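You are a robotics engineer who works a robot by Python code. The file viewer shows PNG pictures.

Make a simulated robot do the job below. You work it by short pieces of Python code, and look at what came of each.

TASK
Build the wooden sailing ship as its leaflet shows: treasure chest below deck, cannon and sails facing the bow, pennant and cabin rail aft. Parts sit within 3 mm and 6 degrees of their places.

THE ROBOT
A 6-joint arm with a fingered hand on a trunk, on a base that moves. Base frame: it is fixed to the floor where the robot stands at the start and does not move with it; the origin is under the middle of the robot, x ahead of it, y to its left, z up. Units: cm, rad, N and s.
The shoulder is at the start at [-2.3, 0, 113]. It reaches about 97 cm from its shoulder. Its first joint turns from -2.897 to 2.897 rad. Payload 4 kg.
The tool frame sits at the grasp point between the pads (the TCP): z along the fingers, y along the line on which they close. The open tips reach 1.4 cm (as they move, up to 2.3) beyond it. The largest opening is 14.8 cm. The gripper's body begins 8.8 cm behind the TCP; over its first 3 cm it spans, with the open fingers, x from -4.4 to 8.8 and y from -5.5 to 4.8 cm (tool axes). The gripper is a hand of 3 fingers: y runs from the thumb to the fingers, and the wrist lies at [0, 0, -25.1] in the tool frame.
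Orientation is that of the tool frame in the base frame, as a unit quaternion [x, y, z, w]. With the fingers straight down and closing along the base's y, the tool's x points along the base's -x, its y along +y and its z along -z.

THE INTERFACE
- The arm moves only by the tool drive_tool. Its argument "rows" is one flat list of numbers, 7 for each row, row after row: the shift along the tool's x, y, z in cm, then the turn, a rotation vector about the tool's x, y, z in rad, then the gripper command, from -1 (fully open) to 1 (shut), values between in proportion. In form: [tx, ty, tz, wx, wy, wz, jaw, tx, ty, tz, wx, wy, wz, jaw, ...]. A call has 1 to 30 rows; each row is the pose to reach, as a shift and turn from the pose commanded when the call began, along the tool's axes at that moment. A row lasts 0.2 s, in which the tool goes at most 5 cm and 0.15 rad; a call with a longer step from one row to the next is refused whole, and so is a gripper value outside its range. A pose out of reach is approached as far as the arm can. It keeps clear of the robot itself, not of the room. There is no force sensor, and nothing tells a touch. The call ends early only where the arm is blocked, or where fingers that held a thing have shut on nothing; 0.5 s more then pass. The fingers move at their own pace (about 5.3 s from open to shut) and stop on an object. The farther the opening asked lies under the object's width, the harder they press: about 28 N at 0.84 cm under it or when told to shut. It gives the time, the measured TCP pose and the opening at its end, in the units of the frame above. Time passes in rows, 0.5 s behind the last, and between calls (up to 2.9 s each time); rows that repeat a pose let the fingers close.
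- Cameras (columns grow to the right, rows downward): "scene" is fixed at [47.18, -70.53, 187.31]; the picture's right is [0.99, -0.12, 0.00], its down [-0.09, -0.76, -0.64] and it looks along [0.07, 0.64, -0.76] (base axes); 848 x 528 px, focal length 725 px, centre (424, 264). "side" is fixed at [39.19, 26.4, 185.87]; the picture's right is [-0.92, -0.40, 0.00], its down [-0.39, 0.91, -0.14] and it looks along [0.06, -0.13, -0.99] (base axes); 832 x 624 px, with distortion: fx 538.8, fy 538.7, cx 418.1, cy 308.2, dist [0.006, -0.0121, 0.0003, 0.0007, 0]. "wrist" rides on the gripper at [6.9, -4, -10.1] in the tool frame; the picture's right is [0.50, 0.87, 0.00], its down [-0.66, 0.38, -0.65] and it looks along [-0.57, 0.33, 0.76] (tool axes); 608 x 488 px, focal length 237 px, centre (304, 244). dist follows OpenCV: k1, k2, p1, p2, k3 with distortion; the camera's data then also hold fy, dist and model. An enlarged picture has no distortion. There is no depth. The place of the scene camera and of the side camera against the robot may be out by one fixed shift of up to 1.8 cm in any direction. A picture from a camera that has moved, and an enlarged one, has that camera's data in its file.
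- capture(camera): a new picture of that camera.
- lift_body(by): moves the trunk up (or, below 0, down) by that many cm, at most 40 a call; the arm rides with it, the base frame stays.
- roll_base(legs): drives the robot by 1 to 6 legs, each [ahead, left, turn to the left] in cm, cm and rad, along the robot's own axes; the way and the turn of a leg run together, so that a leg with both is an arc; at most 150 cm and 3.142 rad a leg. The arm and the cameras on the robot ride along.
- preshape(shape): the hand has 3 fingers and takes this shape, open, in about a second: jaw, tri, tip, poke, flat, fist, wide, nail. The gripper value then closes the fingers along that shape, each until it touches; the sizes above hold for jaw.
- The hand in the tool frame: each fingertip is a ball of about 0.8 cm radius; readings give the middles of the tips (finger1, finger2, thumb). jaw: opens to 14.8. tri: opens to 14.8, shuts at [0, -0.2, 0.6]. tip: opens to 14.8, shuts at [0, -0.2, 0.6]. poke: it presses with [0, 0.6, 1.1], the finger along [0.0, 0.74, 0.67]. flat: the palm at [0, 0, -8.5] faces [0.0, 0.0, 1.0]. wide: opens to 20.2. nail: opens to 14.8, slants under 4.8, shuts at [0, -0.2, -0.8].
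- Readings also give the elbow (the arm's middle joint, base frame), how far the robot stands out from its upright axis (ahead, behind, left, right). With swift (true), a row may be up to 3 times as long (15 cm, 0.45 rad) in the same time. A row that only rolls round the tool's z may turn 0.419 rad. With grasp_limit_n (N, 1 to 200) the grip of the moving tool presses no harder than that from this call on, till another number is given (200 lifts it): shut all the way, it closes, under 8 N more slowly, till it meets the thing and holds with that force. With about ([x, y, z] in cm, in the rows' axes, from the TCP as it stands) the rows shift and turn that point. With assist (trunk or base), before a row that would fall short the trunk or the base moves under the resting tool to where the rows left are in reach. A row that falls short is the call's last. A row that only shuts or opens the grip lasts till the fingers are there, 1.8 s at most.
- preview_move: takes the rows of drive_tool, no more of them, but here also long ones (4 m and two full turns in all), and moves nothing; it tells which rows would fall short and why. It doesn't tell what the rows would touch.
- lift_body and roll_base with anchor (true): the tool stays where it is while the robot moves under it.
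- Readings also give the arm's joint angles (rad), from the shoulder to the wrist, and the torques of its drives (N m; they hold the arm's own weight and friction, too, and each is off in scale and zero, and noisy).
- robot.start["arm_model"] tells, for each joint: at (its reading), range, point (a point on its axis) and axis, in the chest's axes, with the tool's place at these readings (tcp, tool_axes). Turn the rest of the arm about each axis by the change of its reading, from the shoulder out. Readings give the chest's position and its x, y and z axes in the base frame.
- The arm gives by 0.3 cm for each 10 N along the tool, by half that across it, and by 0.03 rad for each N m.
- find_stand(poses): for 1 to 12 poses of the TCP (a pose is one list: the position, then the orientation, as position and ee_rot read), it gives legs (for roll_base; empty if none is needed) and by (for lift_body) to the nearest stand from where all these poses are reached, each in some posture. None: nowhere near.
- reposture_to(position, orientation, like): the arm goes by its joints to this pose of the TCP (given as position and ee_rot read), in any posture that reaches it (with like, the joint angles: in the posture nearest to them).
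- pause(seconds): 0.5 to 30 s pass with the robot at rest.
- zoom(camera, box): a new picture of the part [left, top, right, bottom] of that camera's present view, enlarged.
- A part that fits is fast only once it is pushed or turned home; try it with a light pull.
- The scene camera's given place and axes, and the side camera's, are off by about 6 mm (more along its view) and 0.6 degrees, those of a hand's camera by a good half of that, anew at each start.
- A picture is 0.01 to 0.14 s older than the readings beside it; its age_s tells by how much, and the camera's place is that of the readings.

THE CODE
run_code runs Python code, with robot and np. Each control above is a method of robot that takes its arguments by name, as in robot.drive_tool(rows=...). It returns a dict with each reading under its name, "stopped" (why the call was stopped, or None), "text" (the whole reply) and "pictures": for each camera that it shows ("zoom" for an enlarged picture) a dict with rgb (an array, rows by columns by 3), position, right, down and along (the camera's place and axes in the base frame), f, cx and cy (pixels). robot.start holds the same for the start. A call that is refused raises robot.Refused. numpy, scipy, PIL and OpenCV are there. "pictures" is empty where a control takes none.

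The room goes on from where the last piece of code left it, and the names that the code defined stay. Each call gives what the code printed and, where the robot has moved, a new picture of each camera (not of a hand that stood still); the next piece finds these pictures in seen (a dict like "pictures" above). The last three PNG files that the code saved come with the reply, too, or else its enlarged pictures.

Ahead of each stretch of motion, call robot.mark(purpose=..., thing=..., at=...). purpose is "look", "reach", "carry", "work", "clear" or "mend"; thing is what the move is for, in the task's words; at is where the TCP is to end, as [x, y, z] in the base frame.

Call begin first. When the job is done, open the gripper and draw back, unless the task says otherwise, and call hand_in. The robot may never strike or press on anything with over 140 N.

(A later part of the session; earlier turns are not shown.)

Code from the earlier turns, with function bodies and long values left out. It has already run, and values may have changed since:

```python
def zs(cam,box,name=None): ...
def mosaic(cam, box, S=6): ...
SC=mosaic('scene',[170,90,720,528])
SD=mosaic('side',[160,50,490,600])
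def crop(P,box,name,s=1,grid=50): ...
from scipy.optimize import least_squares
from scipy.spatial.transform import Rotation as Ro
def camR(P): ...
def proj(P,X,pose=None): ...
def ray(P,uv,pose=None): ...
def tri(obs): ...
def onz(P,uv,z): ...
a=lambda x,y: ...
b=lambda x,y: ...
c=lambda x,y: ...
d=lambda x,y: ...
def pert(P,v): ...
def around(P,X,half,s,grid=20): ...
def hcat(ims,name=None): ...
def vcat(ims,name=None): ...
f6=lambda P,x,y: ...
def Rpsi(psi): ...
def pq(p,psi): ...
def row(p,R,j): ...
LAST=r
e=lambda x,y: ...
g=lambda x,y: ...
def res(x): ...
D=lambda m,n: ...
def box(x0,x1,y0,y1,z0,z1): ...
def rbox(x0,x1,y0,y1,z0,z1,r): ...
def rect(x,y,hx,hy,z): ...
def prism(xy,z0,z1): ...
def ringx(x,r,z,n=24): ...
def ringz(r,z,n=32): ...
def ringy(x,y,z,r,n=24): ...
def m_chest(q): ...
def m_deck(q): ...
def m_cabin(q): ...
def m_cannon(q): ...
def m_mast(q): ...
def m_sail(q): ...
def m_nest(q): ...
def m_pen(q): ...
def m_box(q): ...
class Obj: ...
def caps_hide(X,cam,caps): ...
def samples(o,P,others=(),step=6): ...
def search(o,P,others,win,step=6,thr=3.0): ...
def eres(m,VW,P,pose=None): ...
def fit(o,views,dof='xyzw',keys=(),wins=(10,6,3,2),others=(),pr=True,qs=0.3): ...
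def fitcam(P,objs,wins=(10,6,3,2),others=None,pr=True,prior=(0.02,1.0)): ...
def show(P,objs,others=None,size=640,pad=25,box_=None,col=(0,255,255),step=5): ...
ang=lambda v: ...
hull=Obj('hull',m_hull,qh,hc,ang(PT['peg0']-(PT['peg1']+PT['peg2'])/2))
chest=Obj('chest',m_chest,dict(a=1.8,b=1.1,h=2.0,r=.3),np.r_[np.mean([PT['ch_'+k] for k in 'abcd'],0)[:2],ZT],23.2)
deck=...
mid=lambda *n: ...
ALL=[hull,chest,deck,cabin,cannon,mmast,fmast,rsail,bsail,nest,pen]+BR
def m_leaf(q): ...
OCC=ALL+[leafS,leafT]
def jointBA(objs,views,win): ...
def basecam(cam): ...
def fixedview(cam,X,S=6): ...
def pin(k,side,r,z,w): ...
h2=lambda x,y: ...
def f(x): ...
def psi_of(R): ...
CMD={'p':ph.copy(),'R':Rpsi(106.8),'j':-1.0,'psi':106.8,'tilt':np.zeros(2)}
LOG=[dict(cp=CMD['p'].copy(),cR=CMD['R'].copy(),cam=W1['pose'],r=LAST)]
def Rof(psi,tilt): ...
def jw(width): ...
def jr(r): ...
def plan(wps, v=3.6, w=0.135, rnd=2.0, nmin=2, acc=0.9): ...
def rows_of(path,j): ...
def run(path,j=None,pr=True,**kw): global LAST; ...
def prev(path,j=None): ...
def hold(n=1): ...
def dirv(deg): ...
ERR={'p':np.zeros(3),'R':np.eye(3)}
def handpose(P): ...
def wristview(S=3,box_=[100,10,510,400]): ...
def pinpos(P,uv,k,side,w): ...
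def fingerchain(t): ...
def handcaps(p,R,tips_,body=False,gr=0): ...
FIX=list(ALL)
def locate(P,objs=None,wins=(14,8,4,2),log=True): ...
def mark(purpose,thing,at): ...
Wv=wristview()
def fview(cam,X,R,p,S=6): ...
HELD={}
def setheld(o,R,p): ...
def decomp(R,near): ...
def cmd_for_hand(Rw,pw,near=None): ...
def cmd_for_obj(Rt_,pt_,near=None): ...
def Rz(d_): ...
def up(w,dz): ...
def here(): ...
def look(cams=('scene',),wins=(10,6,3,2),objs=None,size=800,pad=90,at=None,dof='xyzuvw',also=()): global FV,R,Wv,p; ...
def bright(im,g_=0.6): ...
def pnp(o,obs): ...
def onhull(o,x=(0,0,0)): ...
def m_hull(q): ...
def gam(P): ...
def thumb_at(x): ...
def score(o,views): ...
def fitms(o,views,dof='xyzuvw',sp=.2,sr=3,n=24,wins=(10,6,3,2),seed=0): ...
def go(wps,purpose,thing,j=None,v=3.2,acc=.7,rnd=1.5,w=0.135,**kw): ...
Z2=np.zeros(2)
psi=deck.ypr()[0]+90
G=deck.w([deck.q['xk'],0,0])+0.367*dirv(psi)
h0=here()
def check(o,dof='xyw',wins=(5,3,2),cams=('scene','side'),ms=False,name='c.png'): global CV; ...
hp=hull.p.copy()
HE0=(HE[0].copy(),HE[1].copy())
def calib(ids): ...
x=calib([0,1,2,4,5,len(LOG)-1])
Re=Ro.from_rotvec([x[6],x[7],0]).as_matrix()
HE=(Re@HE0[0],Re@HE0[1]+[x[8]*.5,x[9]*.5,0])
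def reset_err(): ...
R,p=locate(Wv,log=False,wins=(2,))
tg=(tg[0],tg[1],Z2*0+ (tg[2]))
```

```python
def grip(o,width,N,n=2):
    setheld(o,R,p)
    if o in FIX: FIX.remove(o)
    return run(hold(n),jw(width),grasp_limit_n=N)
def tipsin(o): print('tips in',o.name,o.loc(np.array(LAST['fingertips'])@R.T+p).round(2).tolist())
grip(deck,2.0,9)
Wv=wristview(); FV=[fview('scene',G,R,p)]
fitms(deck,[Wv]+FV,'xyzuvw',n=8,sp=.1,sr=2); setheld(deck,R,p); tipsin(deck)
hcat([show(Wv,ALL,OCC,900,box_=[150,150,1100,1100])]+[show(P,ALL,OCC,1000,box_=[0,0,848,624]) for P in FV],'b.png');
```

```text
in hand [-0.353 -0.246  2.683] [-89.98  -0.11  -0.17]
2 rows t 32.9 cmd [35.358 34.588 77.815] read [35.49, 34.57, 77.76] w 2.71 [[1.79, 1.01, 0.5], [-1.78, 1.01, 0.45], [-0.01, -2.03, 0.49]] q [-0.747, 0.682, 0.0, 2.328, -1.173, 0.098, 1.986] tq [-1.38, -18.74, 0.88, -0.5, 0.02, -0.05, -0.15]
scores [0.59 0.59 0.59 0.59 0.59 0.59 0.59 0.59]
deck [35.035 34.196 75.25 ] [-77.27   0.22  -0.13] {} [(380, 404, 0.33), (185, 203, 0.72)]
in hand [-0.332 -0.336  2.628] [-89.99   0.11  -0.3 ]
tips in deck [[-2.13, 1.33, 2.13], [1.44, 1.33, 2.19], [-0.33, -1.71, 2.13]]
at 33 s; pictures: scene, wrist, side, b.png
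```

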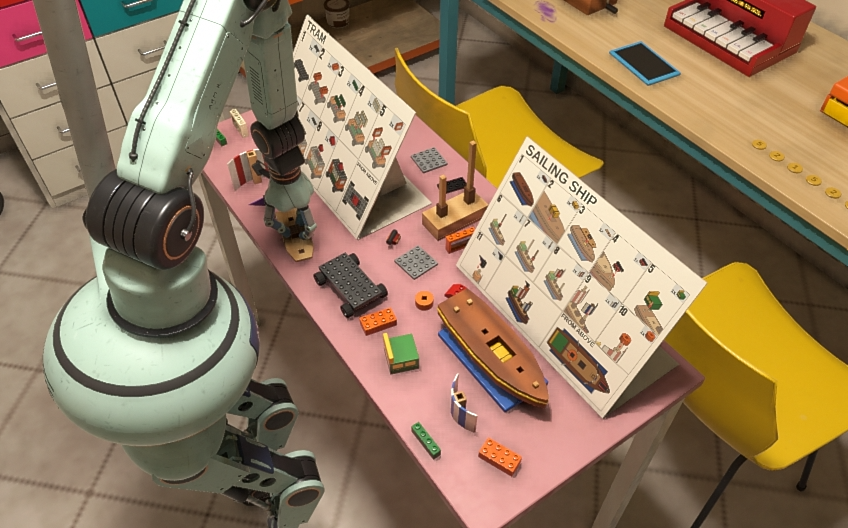

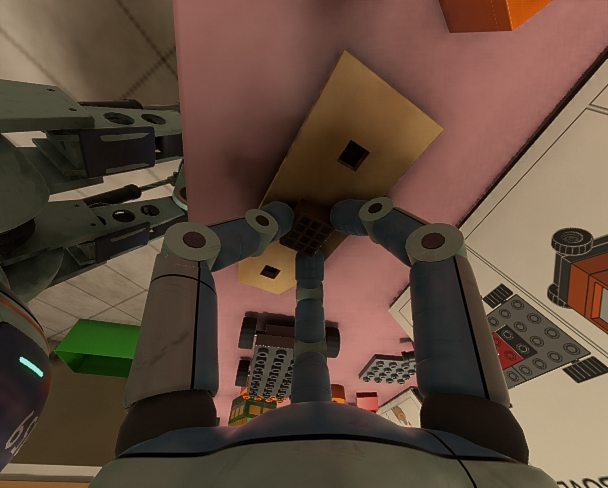

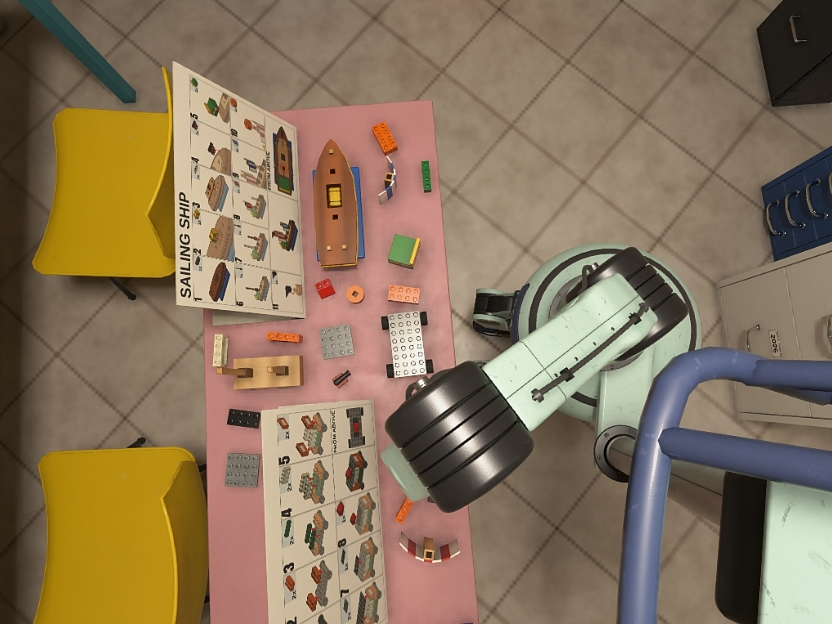

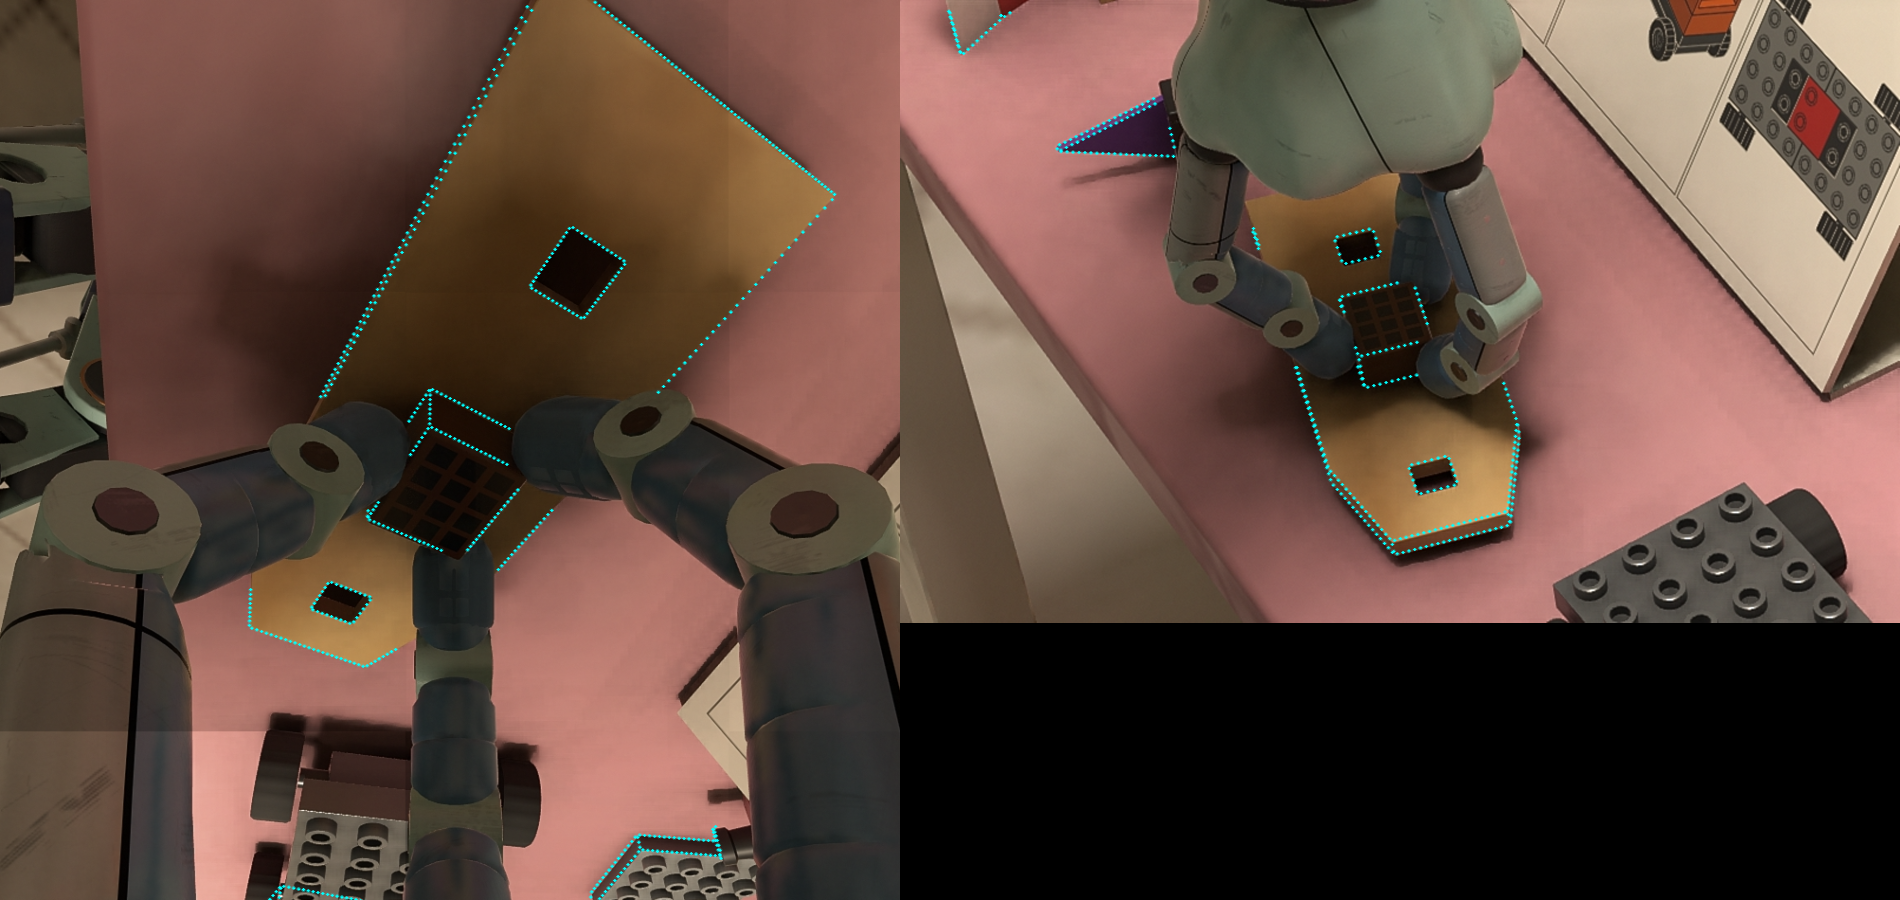

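```python
go([up(here(),3.0)],'carry','deck',v=.9,acc=.3)
look(); tipsin(deck)
```

```text
7 rows t 34.6 cmd [35.358 34.588 80.815] read [35.47, 34.71, 80.7] w 2.72 [[1.79, 1.01, 0.5], [-1.78, 1.01, 0.45], [0.03, -1.85, 0.46]] q [-0.757, 0.592, 0.0, 2.349, -0.705, 0.14, 1.525] tq [-1.74, -17.86, 0.66, -0.84, 0.01, 0.01, -0.07]
cam [-0.087 -0.121 -0.118] [-0.011  0.133 -0.156] 308 322 0.25
hand [35.281 34.692 80.745] psi 12.6 err [-0.077  0.104 -0.07 ] [-0.089 -0.237 -0.204]
deck [35.039 34.303 78.124] [-77.27   0.02  -0.33] {} [(354, 396, 0.24), (199, 206, 0.33)]
in hand [-0.327 -0.333  2.619] [-89.87   0.02  -0.6 ]
on hull [-49.039 -14.612  -3.238] [-15.27   0.02  -0.33]
tips in deck [[-2.11, 1.33, 2.13], [1.46, 1.32, 2.18], [-0.36, -1.54, 2.14]]
at 35 s; pictures: scene, wrist, side, b.png
```

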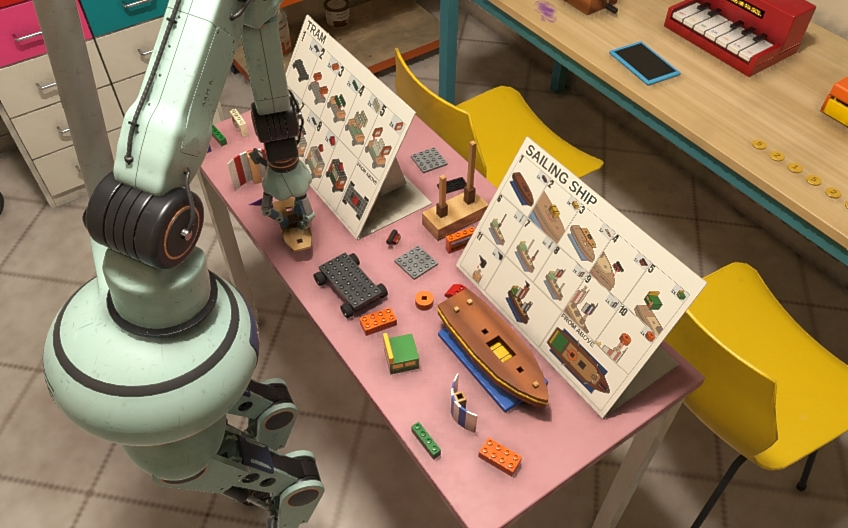

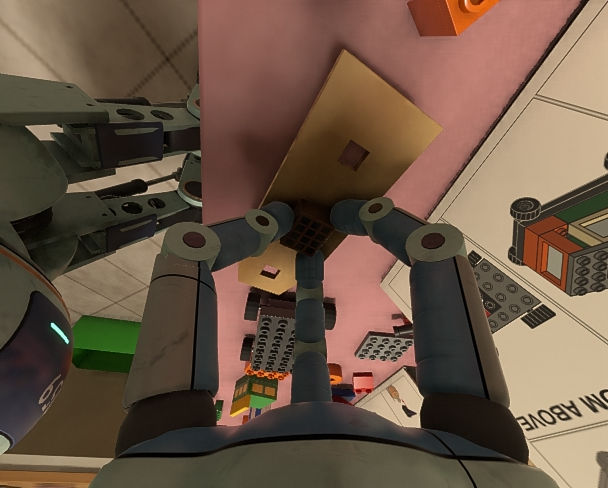

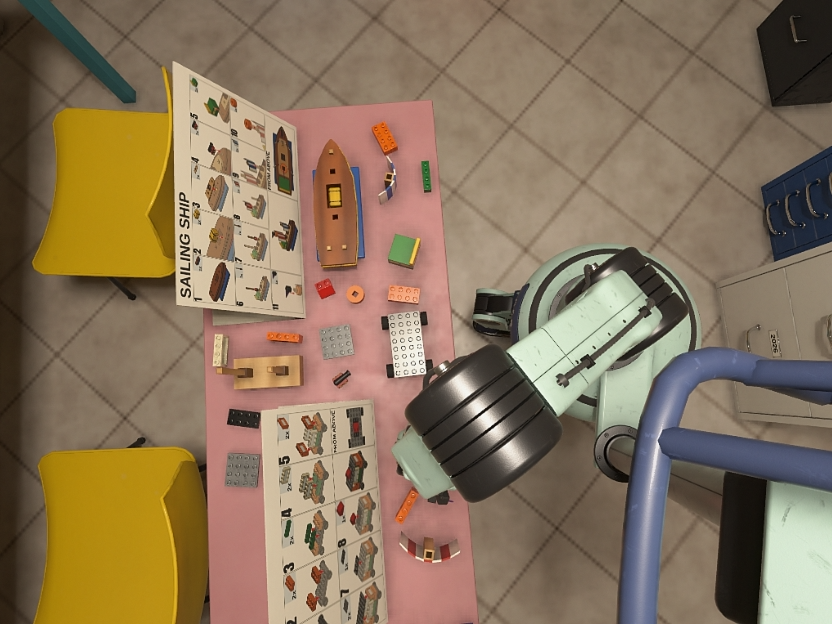

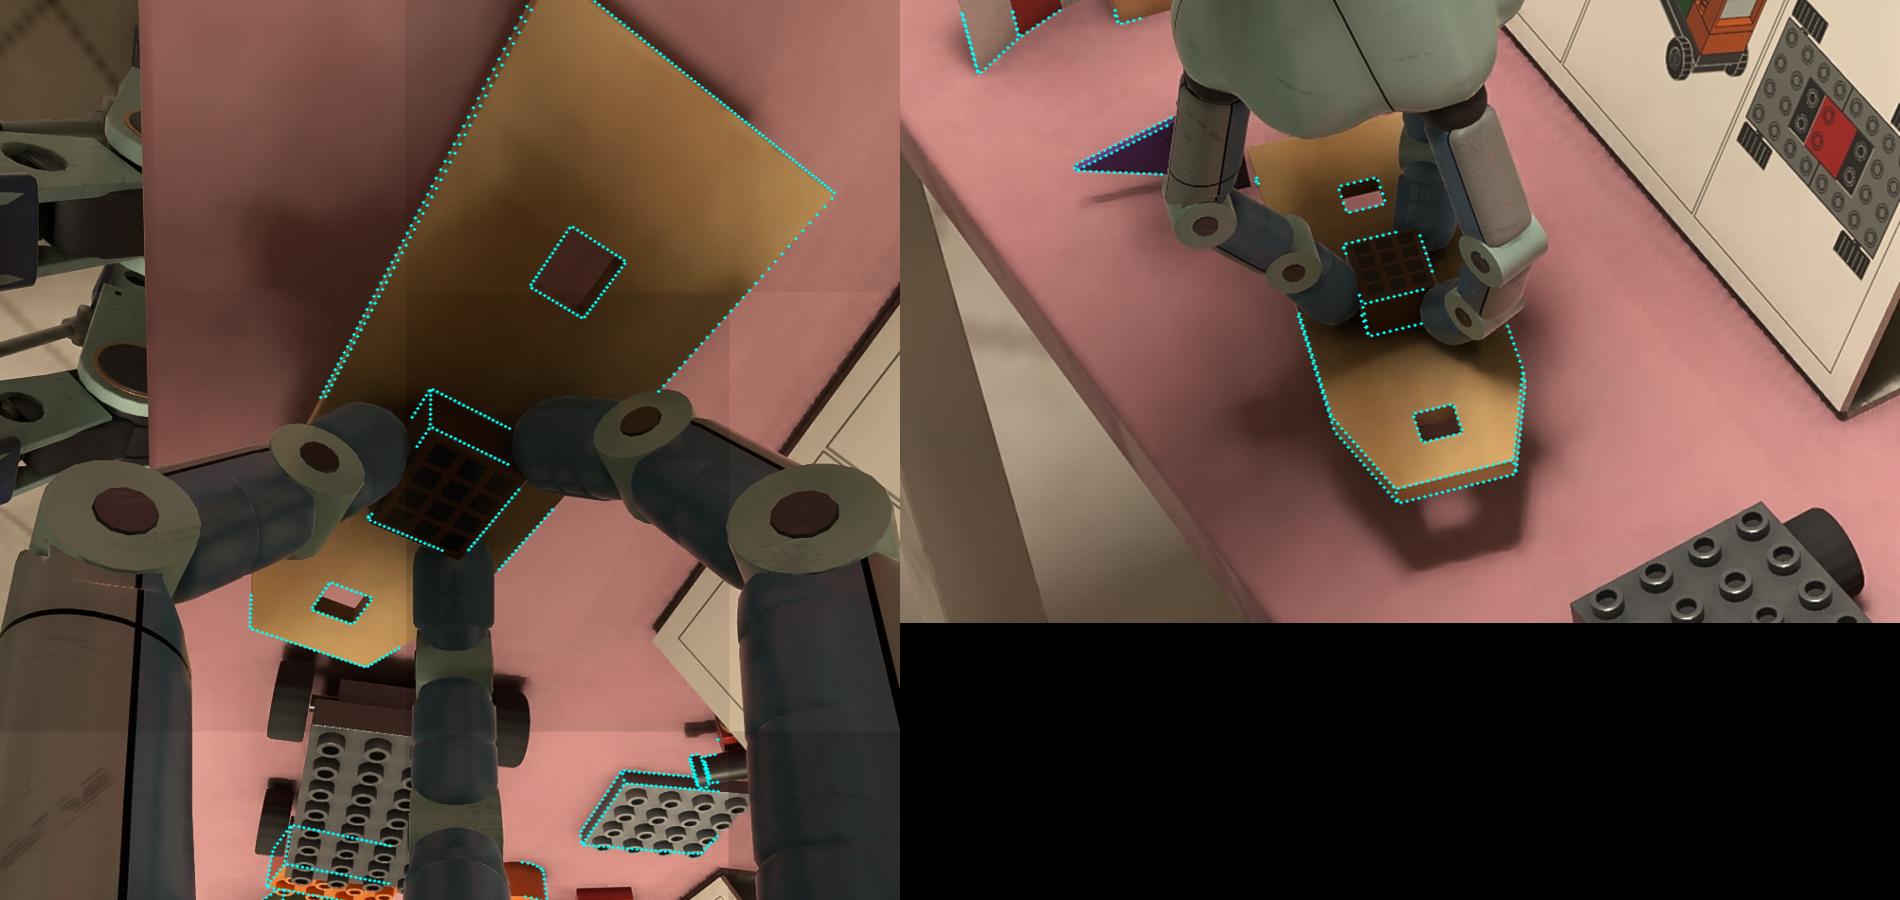

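```python
reset_err()
tg=cmd_for_obj(hull.R,hull.w([0.35,0,0.45]))
h0=here()
go([(h0[0]+[1.5,-2,5],h0[1]+2,h0[2]),(tg[0]+[-5,4,4.5],tg[1],tg[2]),up(tg,2.5),tg],'carry','deck',v=3.0,acc=.5,rnd=1.2)
look()
```

```text
26 rows t 40.1 cmd [71.175 -2.121 84.389] read [71.32, -2.01, 84.24] w 2.79 [[1.92, 0.92, 0.46], [-1.78, 1.01, 0.45], [-0.03, -1.97, 0.5]] q [0.428, 0.71, 0.0, 1.714, 0.106, 0.597, -0.7] tq [1.06, -24.52, 0.59, -2.97, -0.01, -0.06, -0.05]
cam [ 0.067  0.192 -0.352] [ 0.04   0.034 -0.046] 879 886 0.2
hand [71.226 -2.011 84.358] psi 27.52 err [ 0.051  0.111 -0.031] [ 0.067  0.192 -0.352]
deck [71.095 -2.435 81.748] [-61.29   0.09   0.68] {} [(370, 404, 0.31), (271, 287, 0.37)]
in hand [-0.322 -0.333  2.607] [-88.81  -0.03   0.21]
on hull [ 0.327 -0.025  0.386] [0.71 0.09 0.68]
at 40 s; pictures: scene, wrist, side, b.png
```

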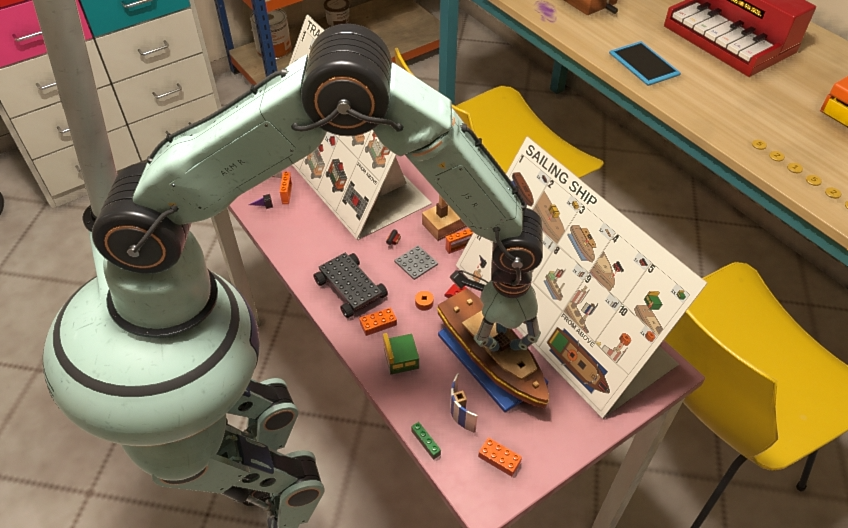

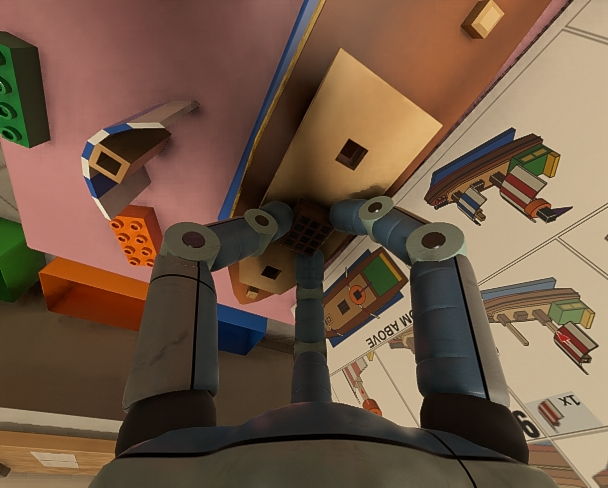

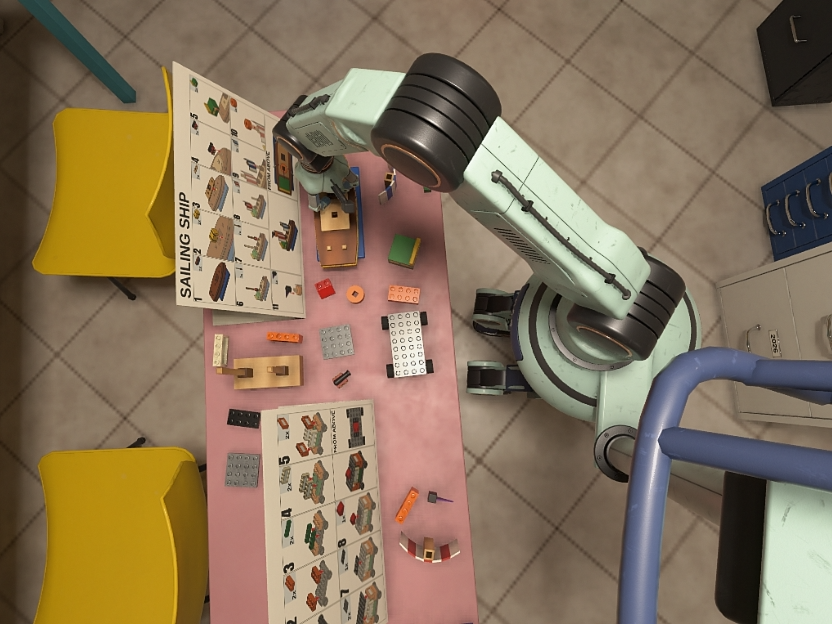

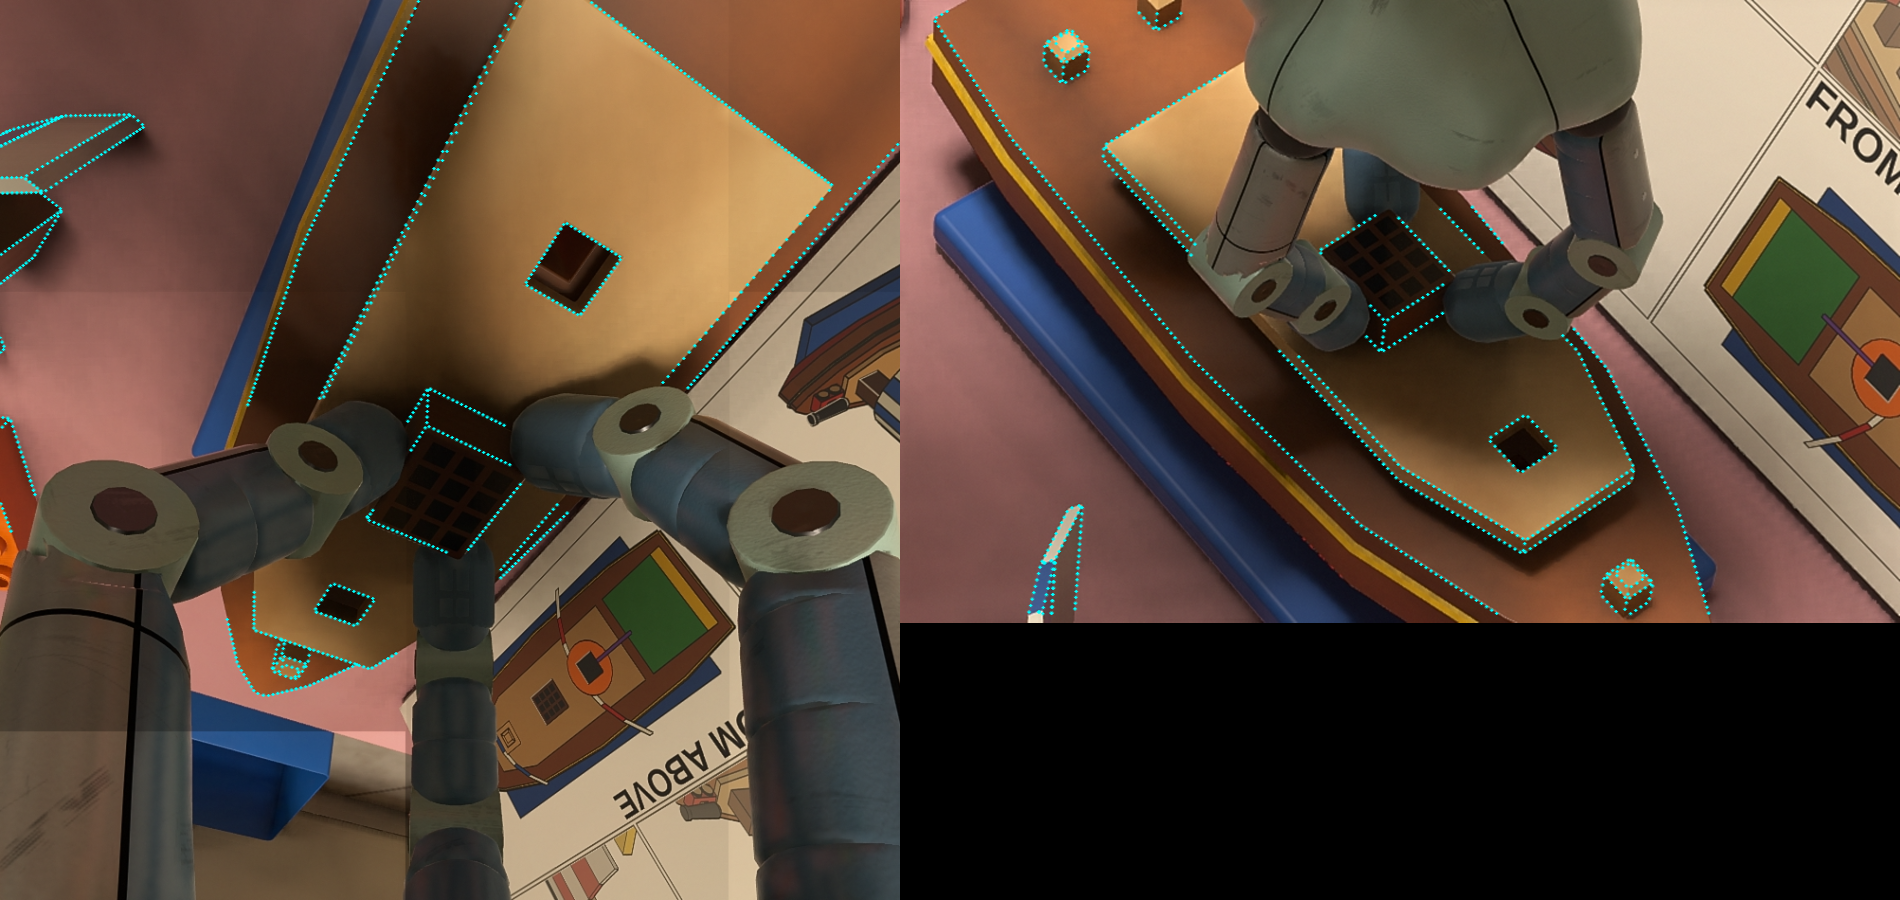

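```python
tg=cmd_for_obj(hull.R@Rz(-.15),hull.w([0.35,0,-0.60]))
go([up(tg,.7),tg],'carry','deck',v=.4,acc=.2,rnd=.1,w=.03)
look()
```

```text
5 rows t 41.3 cmd [71.239 -2.114 83.399] read [71.53, -2.01, 83.33] w 2.76 [[1.84, 0.99, 0.56], [-1.78, 1.01, 0.45], [-0.03, -1.97, 0.5]] q [0.422, 0.733, 0.0, 1.7, 0.089, 0.595, -0.672] tq [1.06, -23.93, 0.44, -3.31, 0.05, -0.07, -0.1]
cam [-0.039 -0.019  0.373] [-0.029 -0.044  0.072] 825 828 0.18
hand [71.293 -2.007 83.445] psi 27.03 err [0.053 0.107 0.046] [0.028 0.173 0.021]
deck [71.148 -2.45  80.828] [-62.26   0.01   0.07] {} [(369, 404, 0.22), (268, 286, 0.34)]
in hand [-0.328 -0.32   2.619] [-89.3    0.02   0.28]
on hull [ 0.365  0.015 -0.534] [-0.26  0.01  0.07]
at 41 s; pictures: scene, wrist, side, b.png
```

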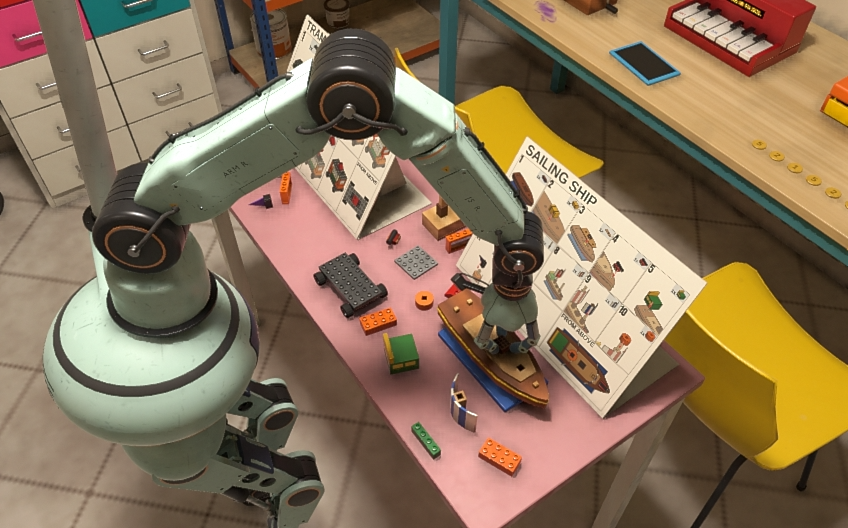

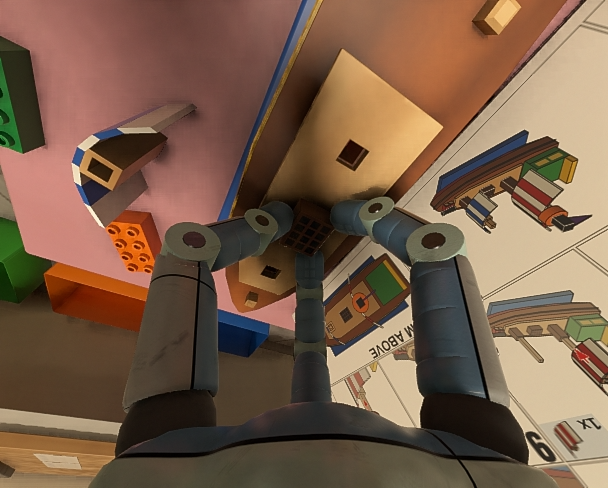

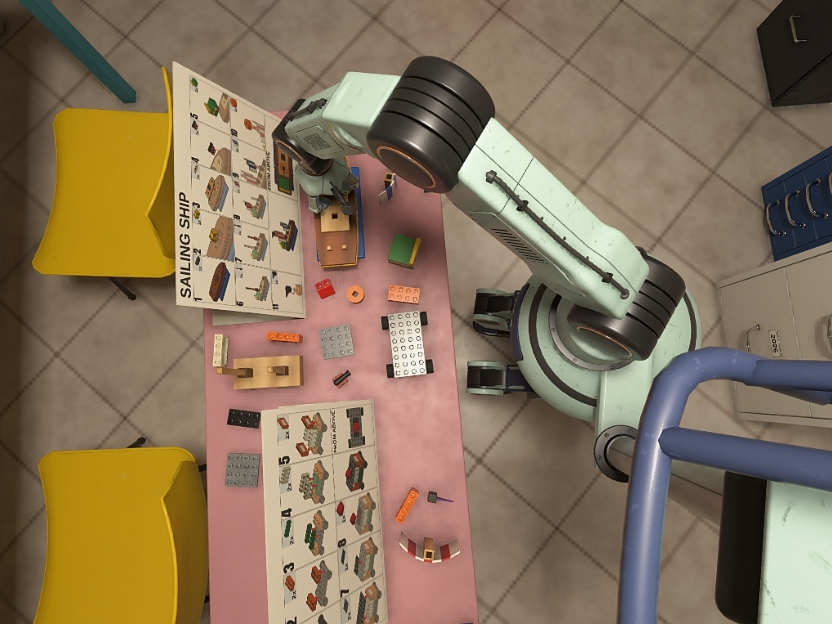

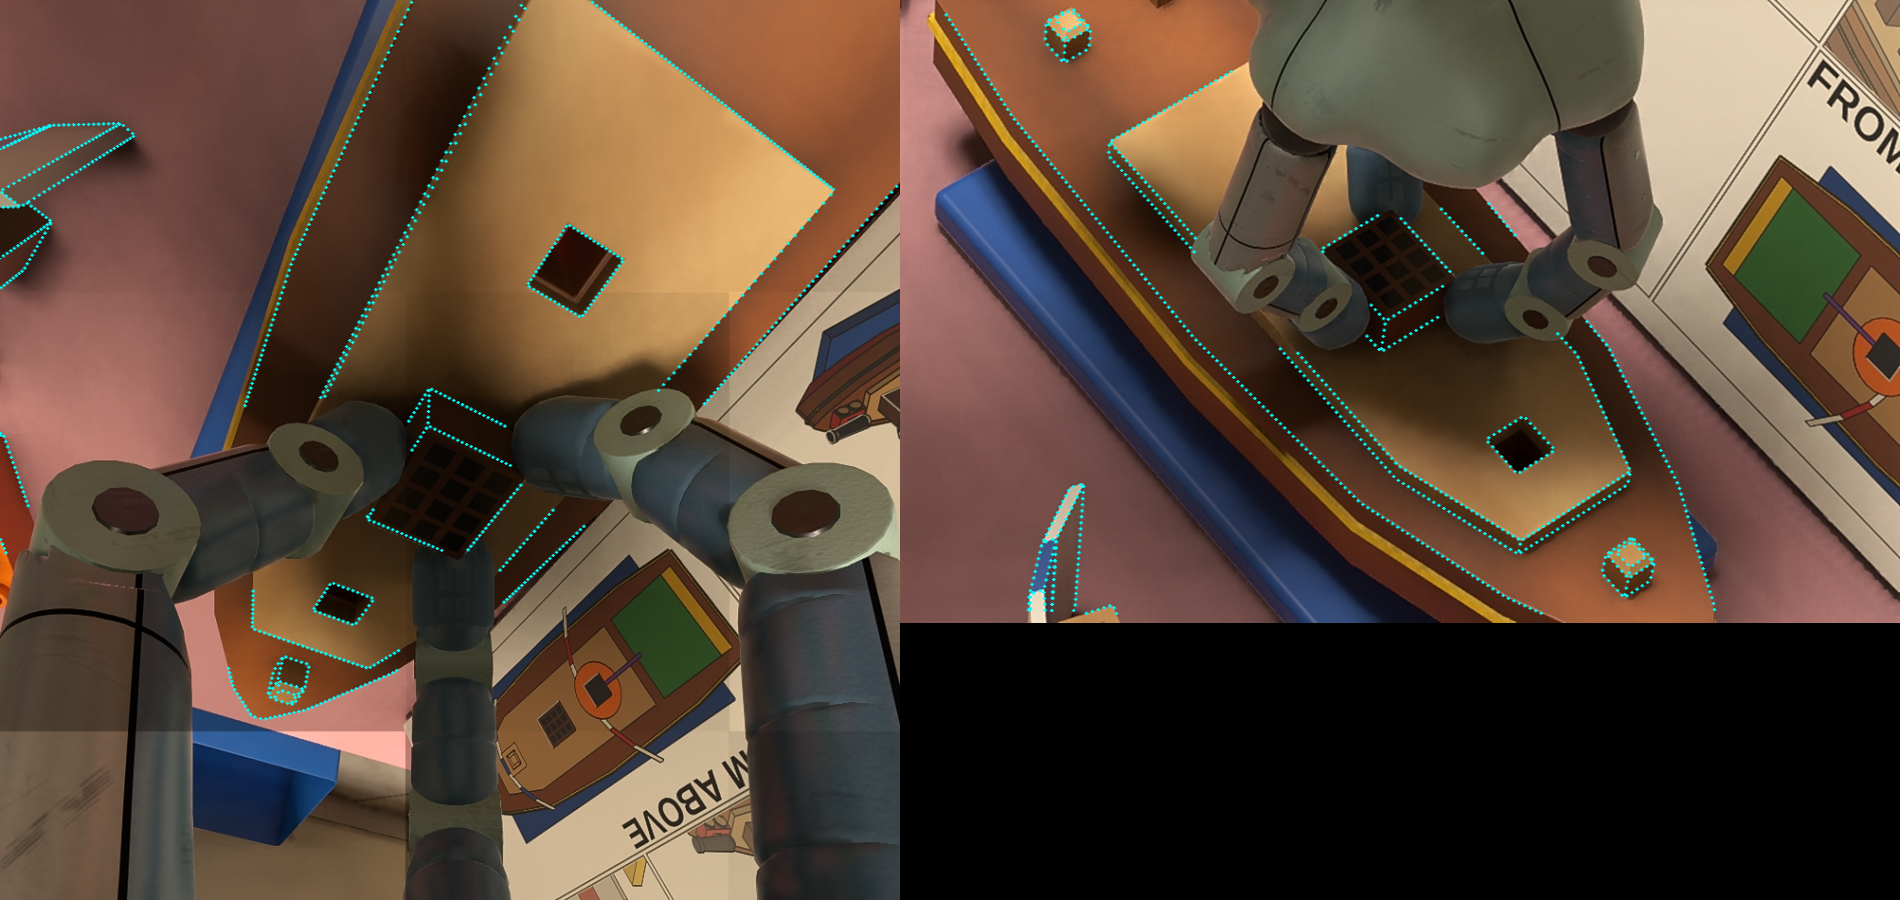

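```python
dsp=lambda x,y:(150+x*950/900,150+y*950/900)
print('th',pinpos(Wv,dsp(125,511),'th',1,.85),pinpos(Wv,dsp(318,456),'th',1,.79),'f1',pinpos(Wv,dsp(805,512),'f1',-1,.85),pinpos(Wv,dsp(641,420),'f1',-1,.79))
def release(thing,r_,dz=0.0,n=1):
    path=hold(n+(dz!=0)); path[:,2]+=dz; js=[CMD['j']]*(len(path)-1)+[jr(r_)]
    mark('clear',thing,path[-1,:3]); run(path,js); o=HELD['o']; HELD.clear(); return o
release('deck',2.8,-0.06)
deck.p[2]-=.04
look(at=deck.p); fit(deck,[Wv]+FV,'xyzuvw',wins=(5,3,2),others=OCC); onhull(deck); onhull(deck,[4.85,0,.58]); onhull(deck,[-4.85,0,.58])
hcat([crop(SD,[560,2050,1360,2250],None,1.5,50)],'a.png');hcat([crop(SC,[1050,80,1650,950],None,1.2,50)],'c.png');
```

```text
th [ 5.196 -4.067] [ 3.112 -1.388] f1 [ 5.091 -3.964] [ 3.775 -0.815]
2 rows t 42.8 cmd [71.239 -2.114 83.339] read [71.53, -2.01, 83.34] w 4.31 [[2.58, 1.48, 0.48], [-2.47, 1.41, 0.63], [0.0, -3.0, 0.59]] q [0.422, 0.733, 0.0, 1.7, 0.091, 0.595, -0.674] tq [1.21, -22.32, 0.42, -2.88, -0.04, 0.06, -0.09]
cam [ 0.011 -0.053 -0.024] [-0.019 -0.002  0.056] 803 809 0.17
hand [71.282 -2.01  83.447] psi 27.01 err [0.042 0.104 0.108] [ 0.039  0.12  -0.002]
deck [71.145 -2.446 80.793] [-62.34  -0.04   0.25] {} [(389, 460, 0.19), (282, 311, 0.3)]
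deck on hull [ 0.36   0.014 -0.569] [-0.35 -0.04  0.25]
deck on hull [ 5.21  -0.018  0.015] [-0.35 -0.04  0.25]
deck on hull [-4.49   0.041  0.008] [-0.35 -0.04  0.25]
at 43 s; pictures: scene, wrist, side, b.png, a.png, c.png
```

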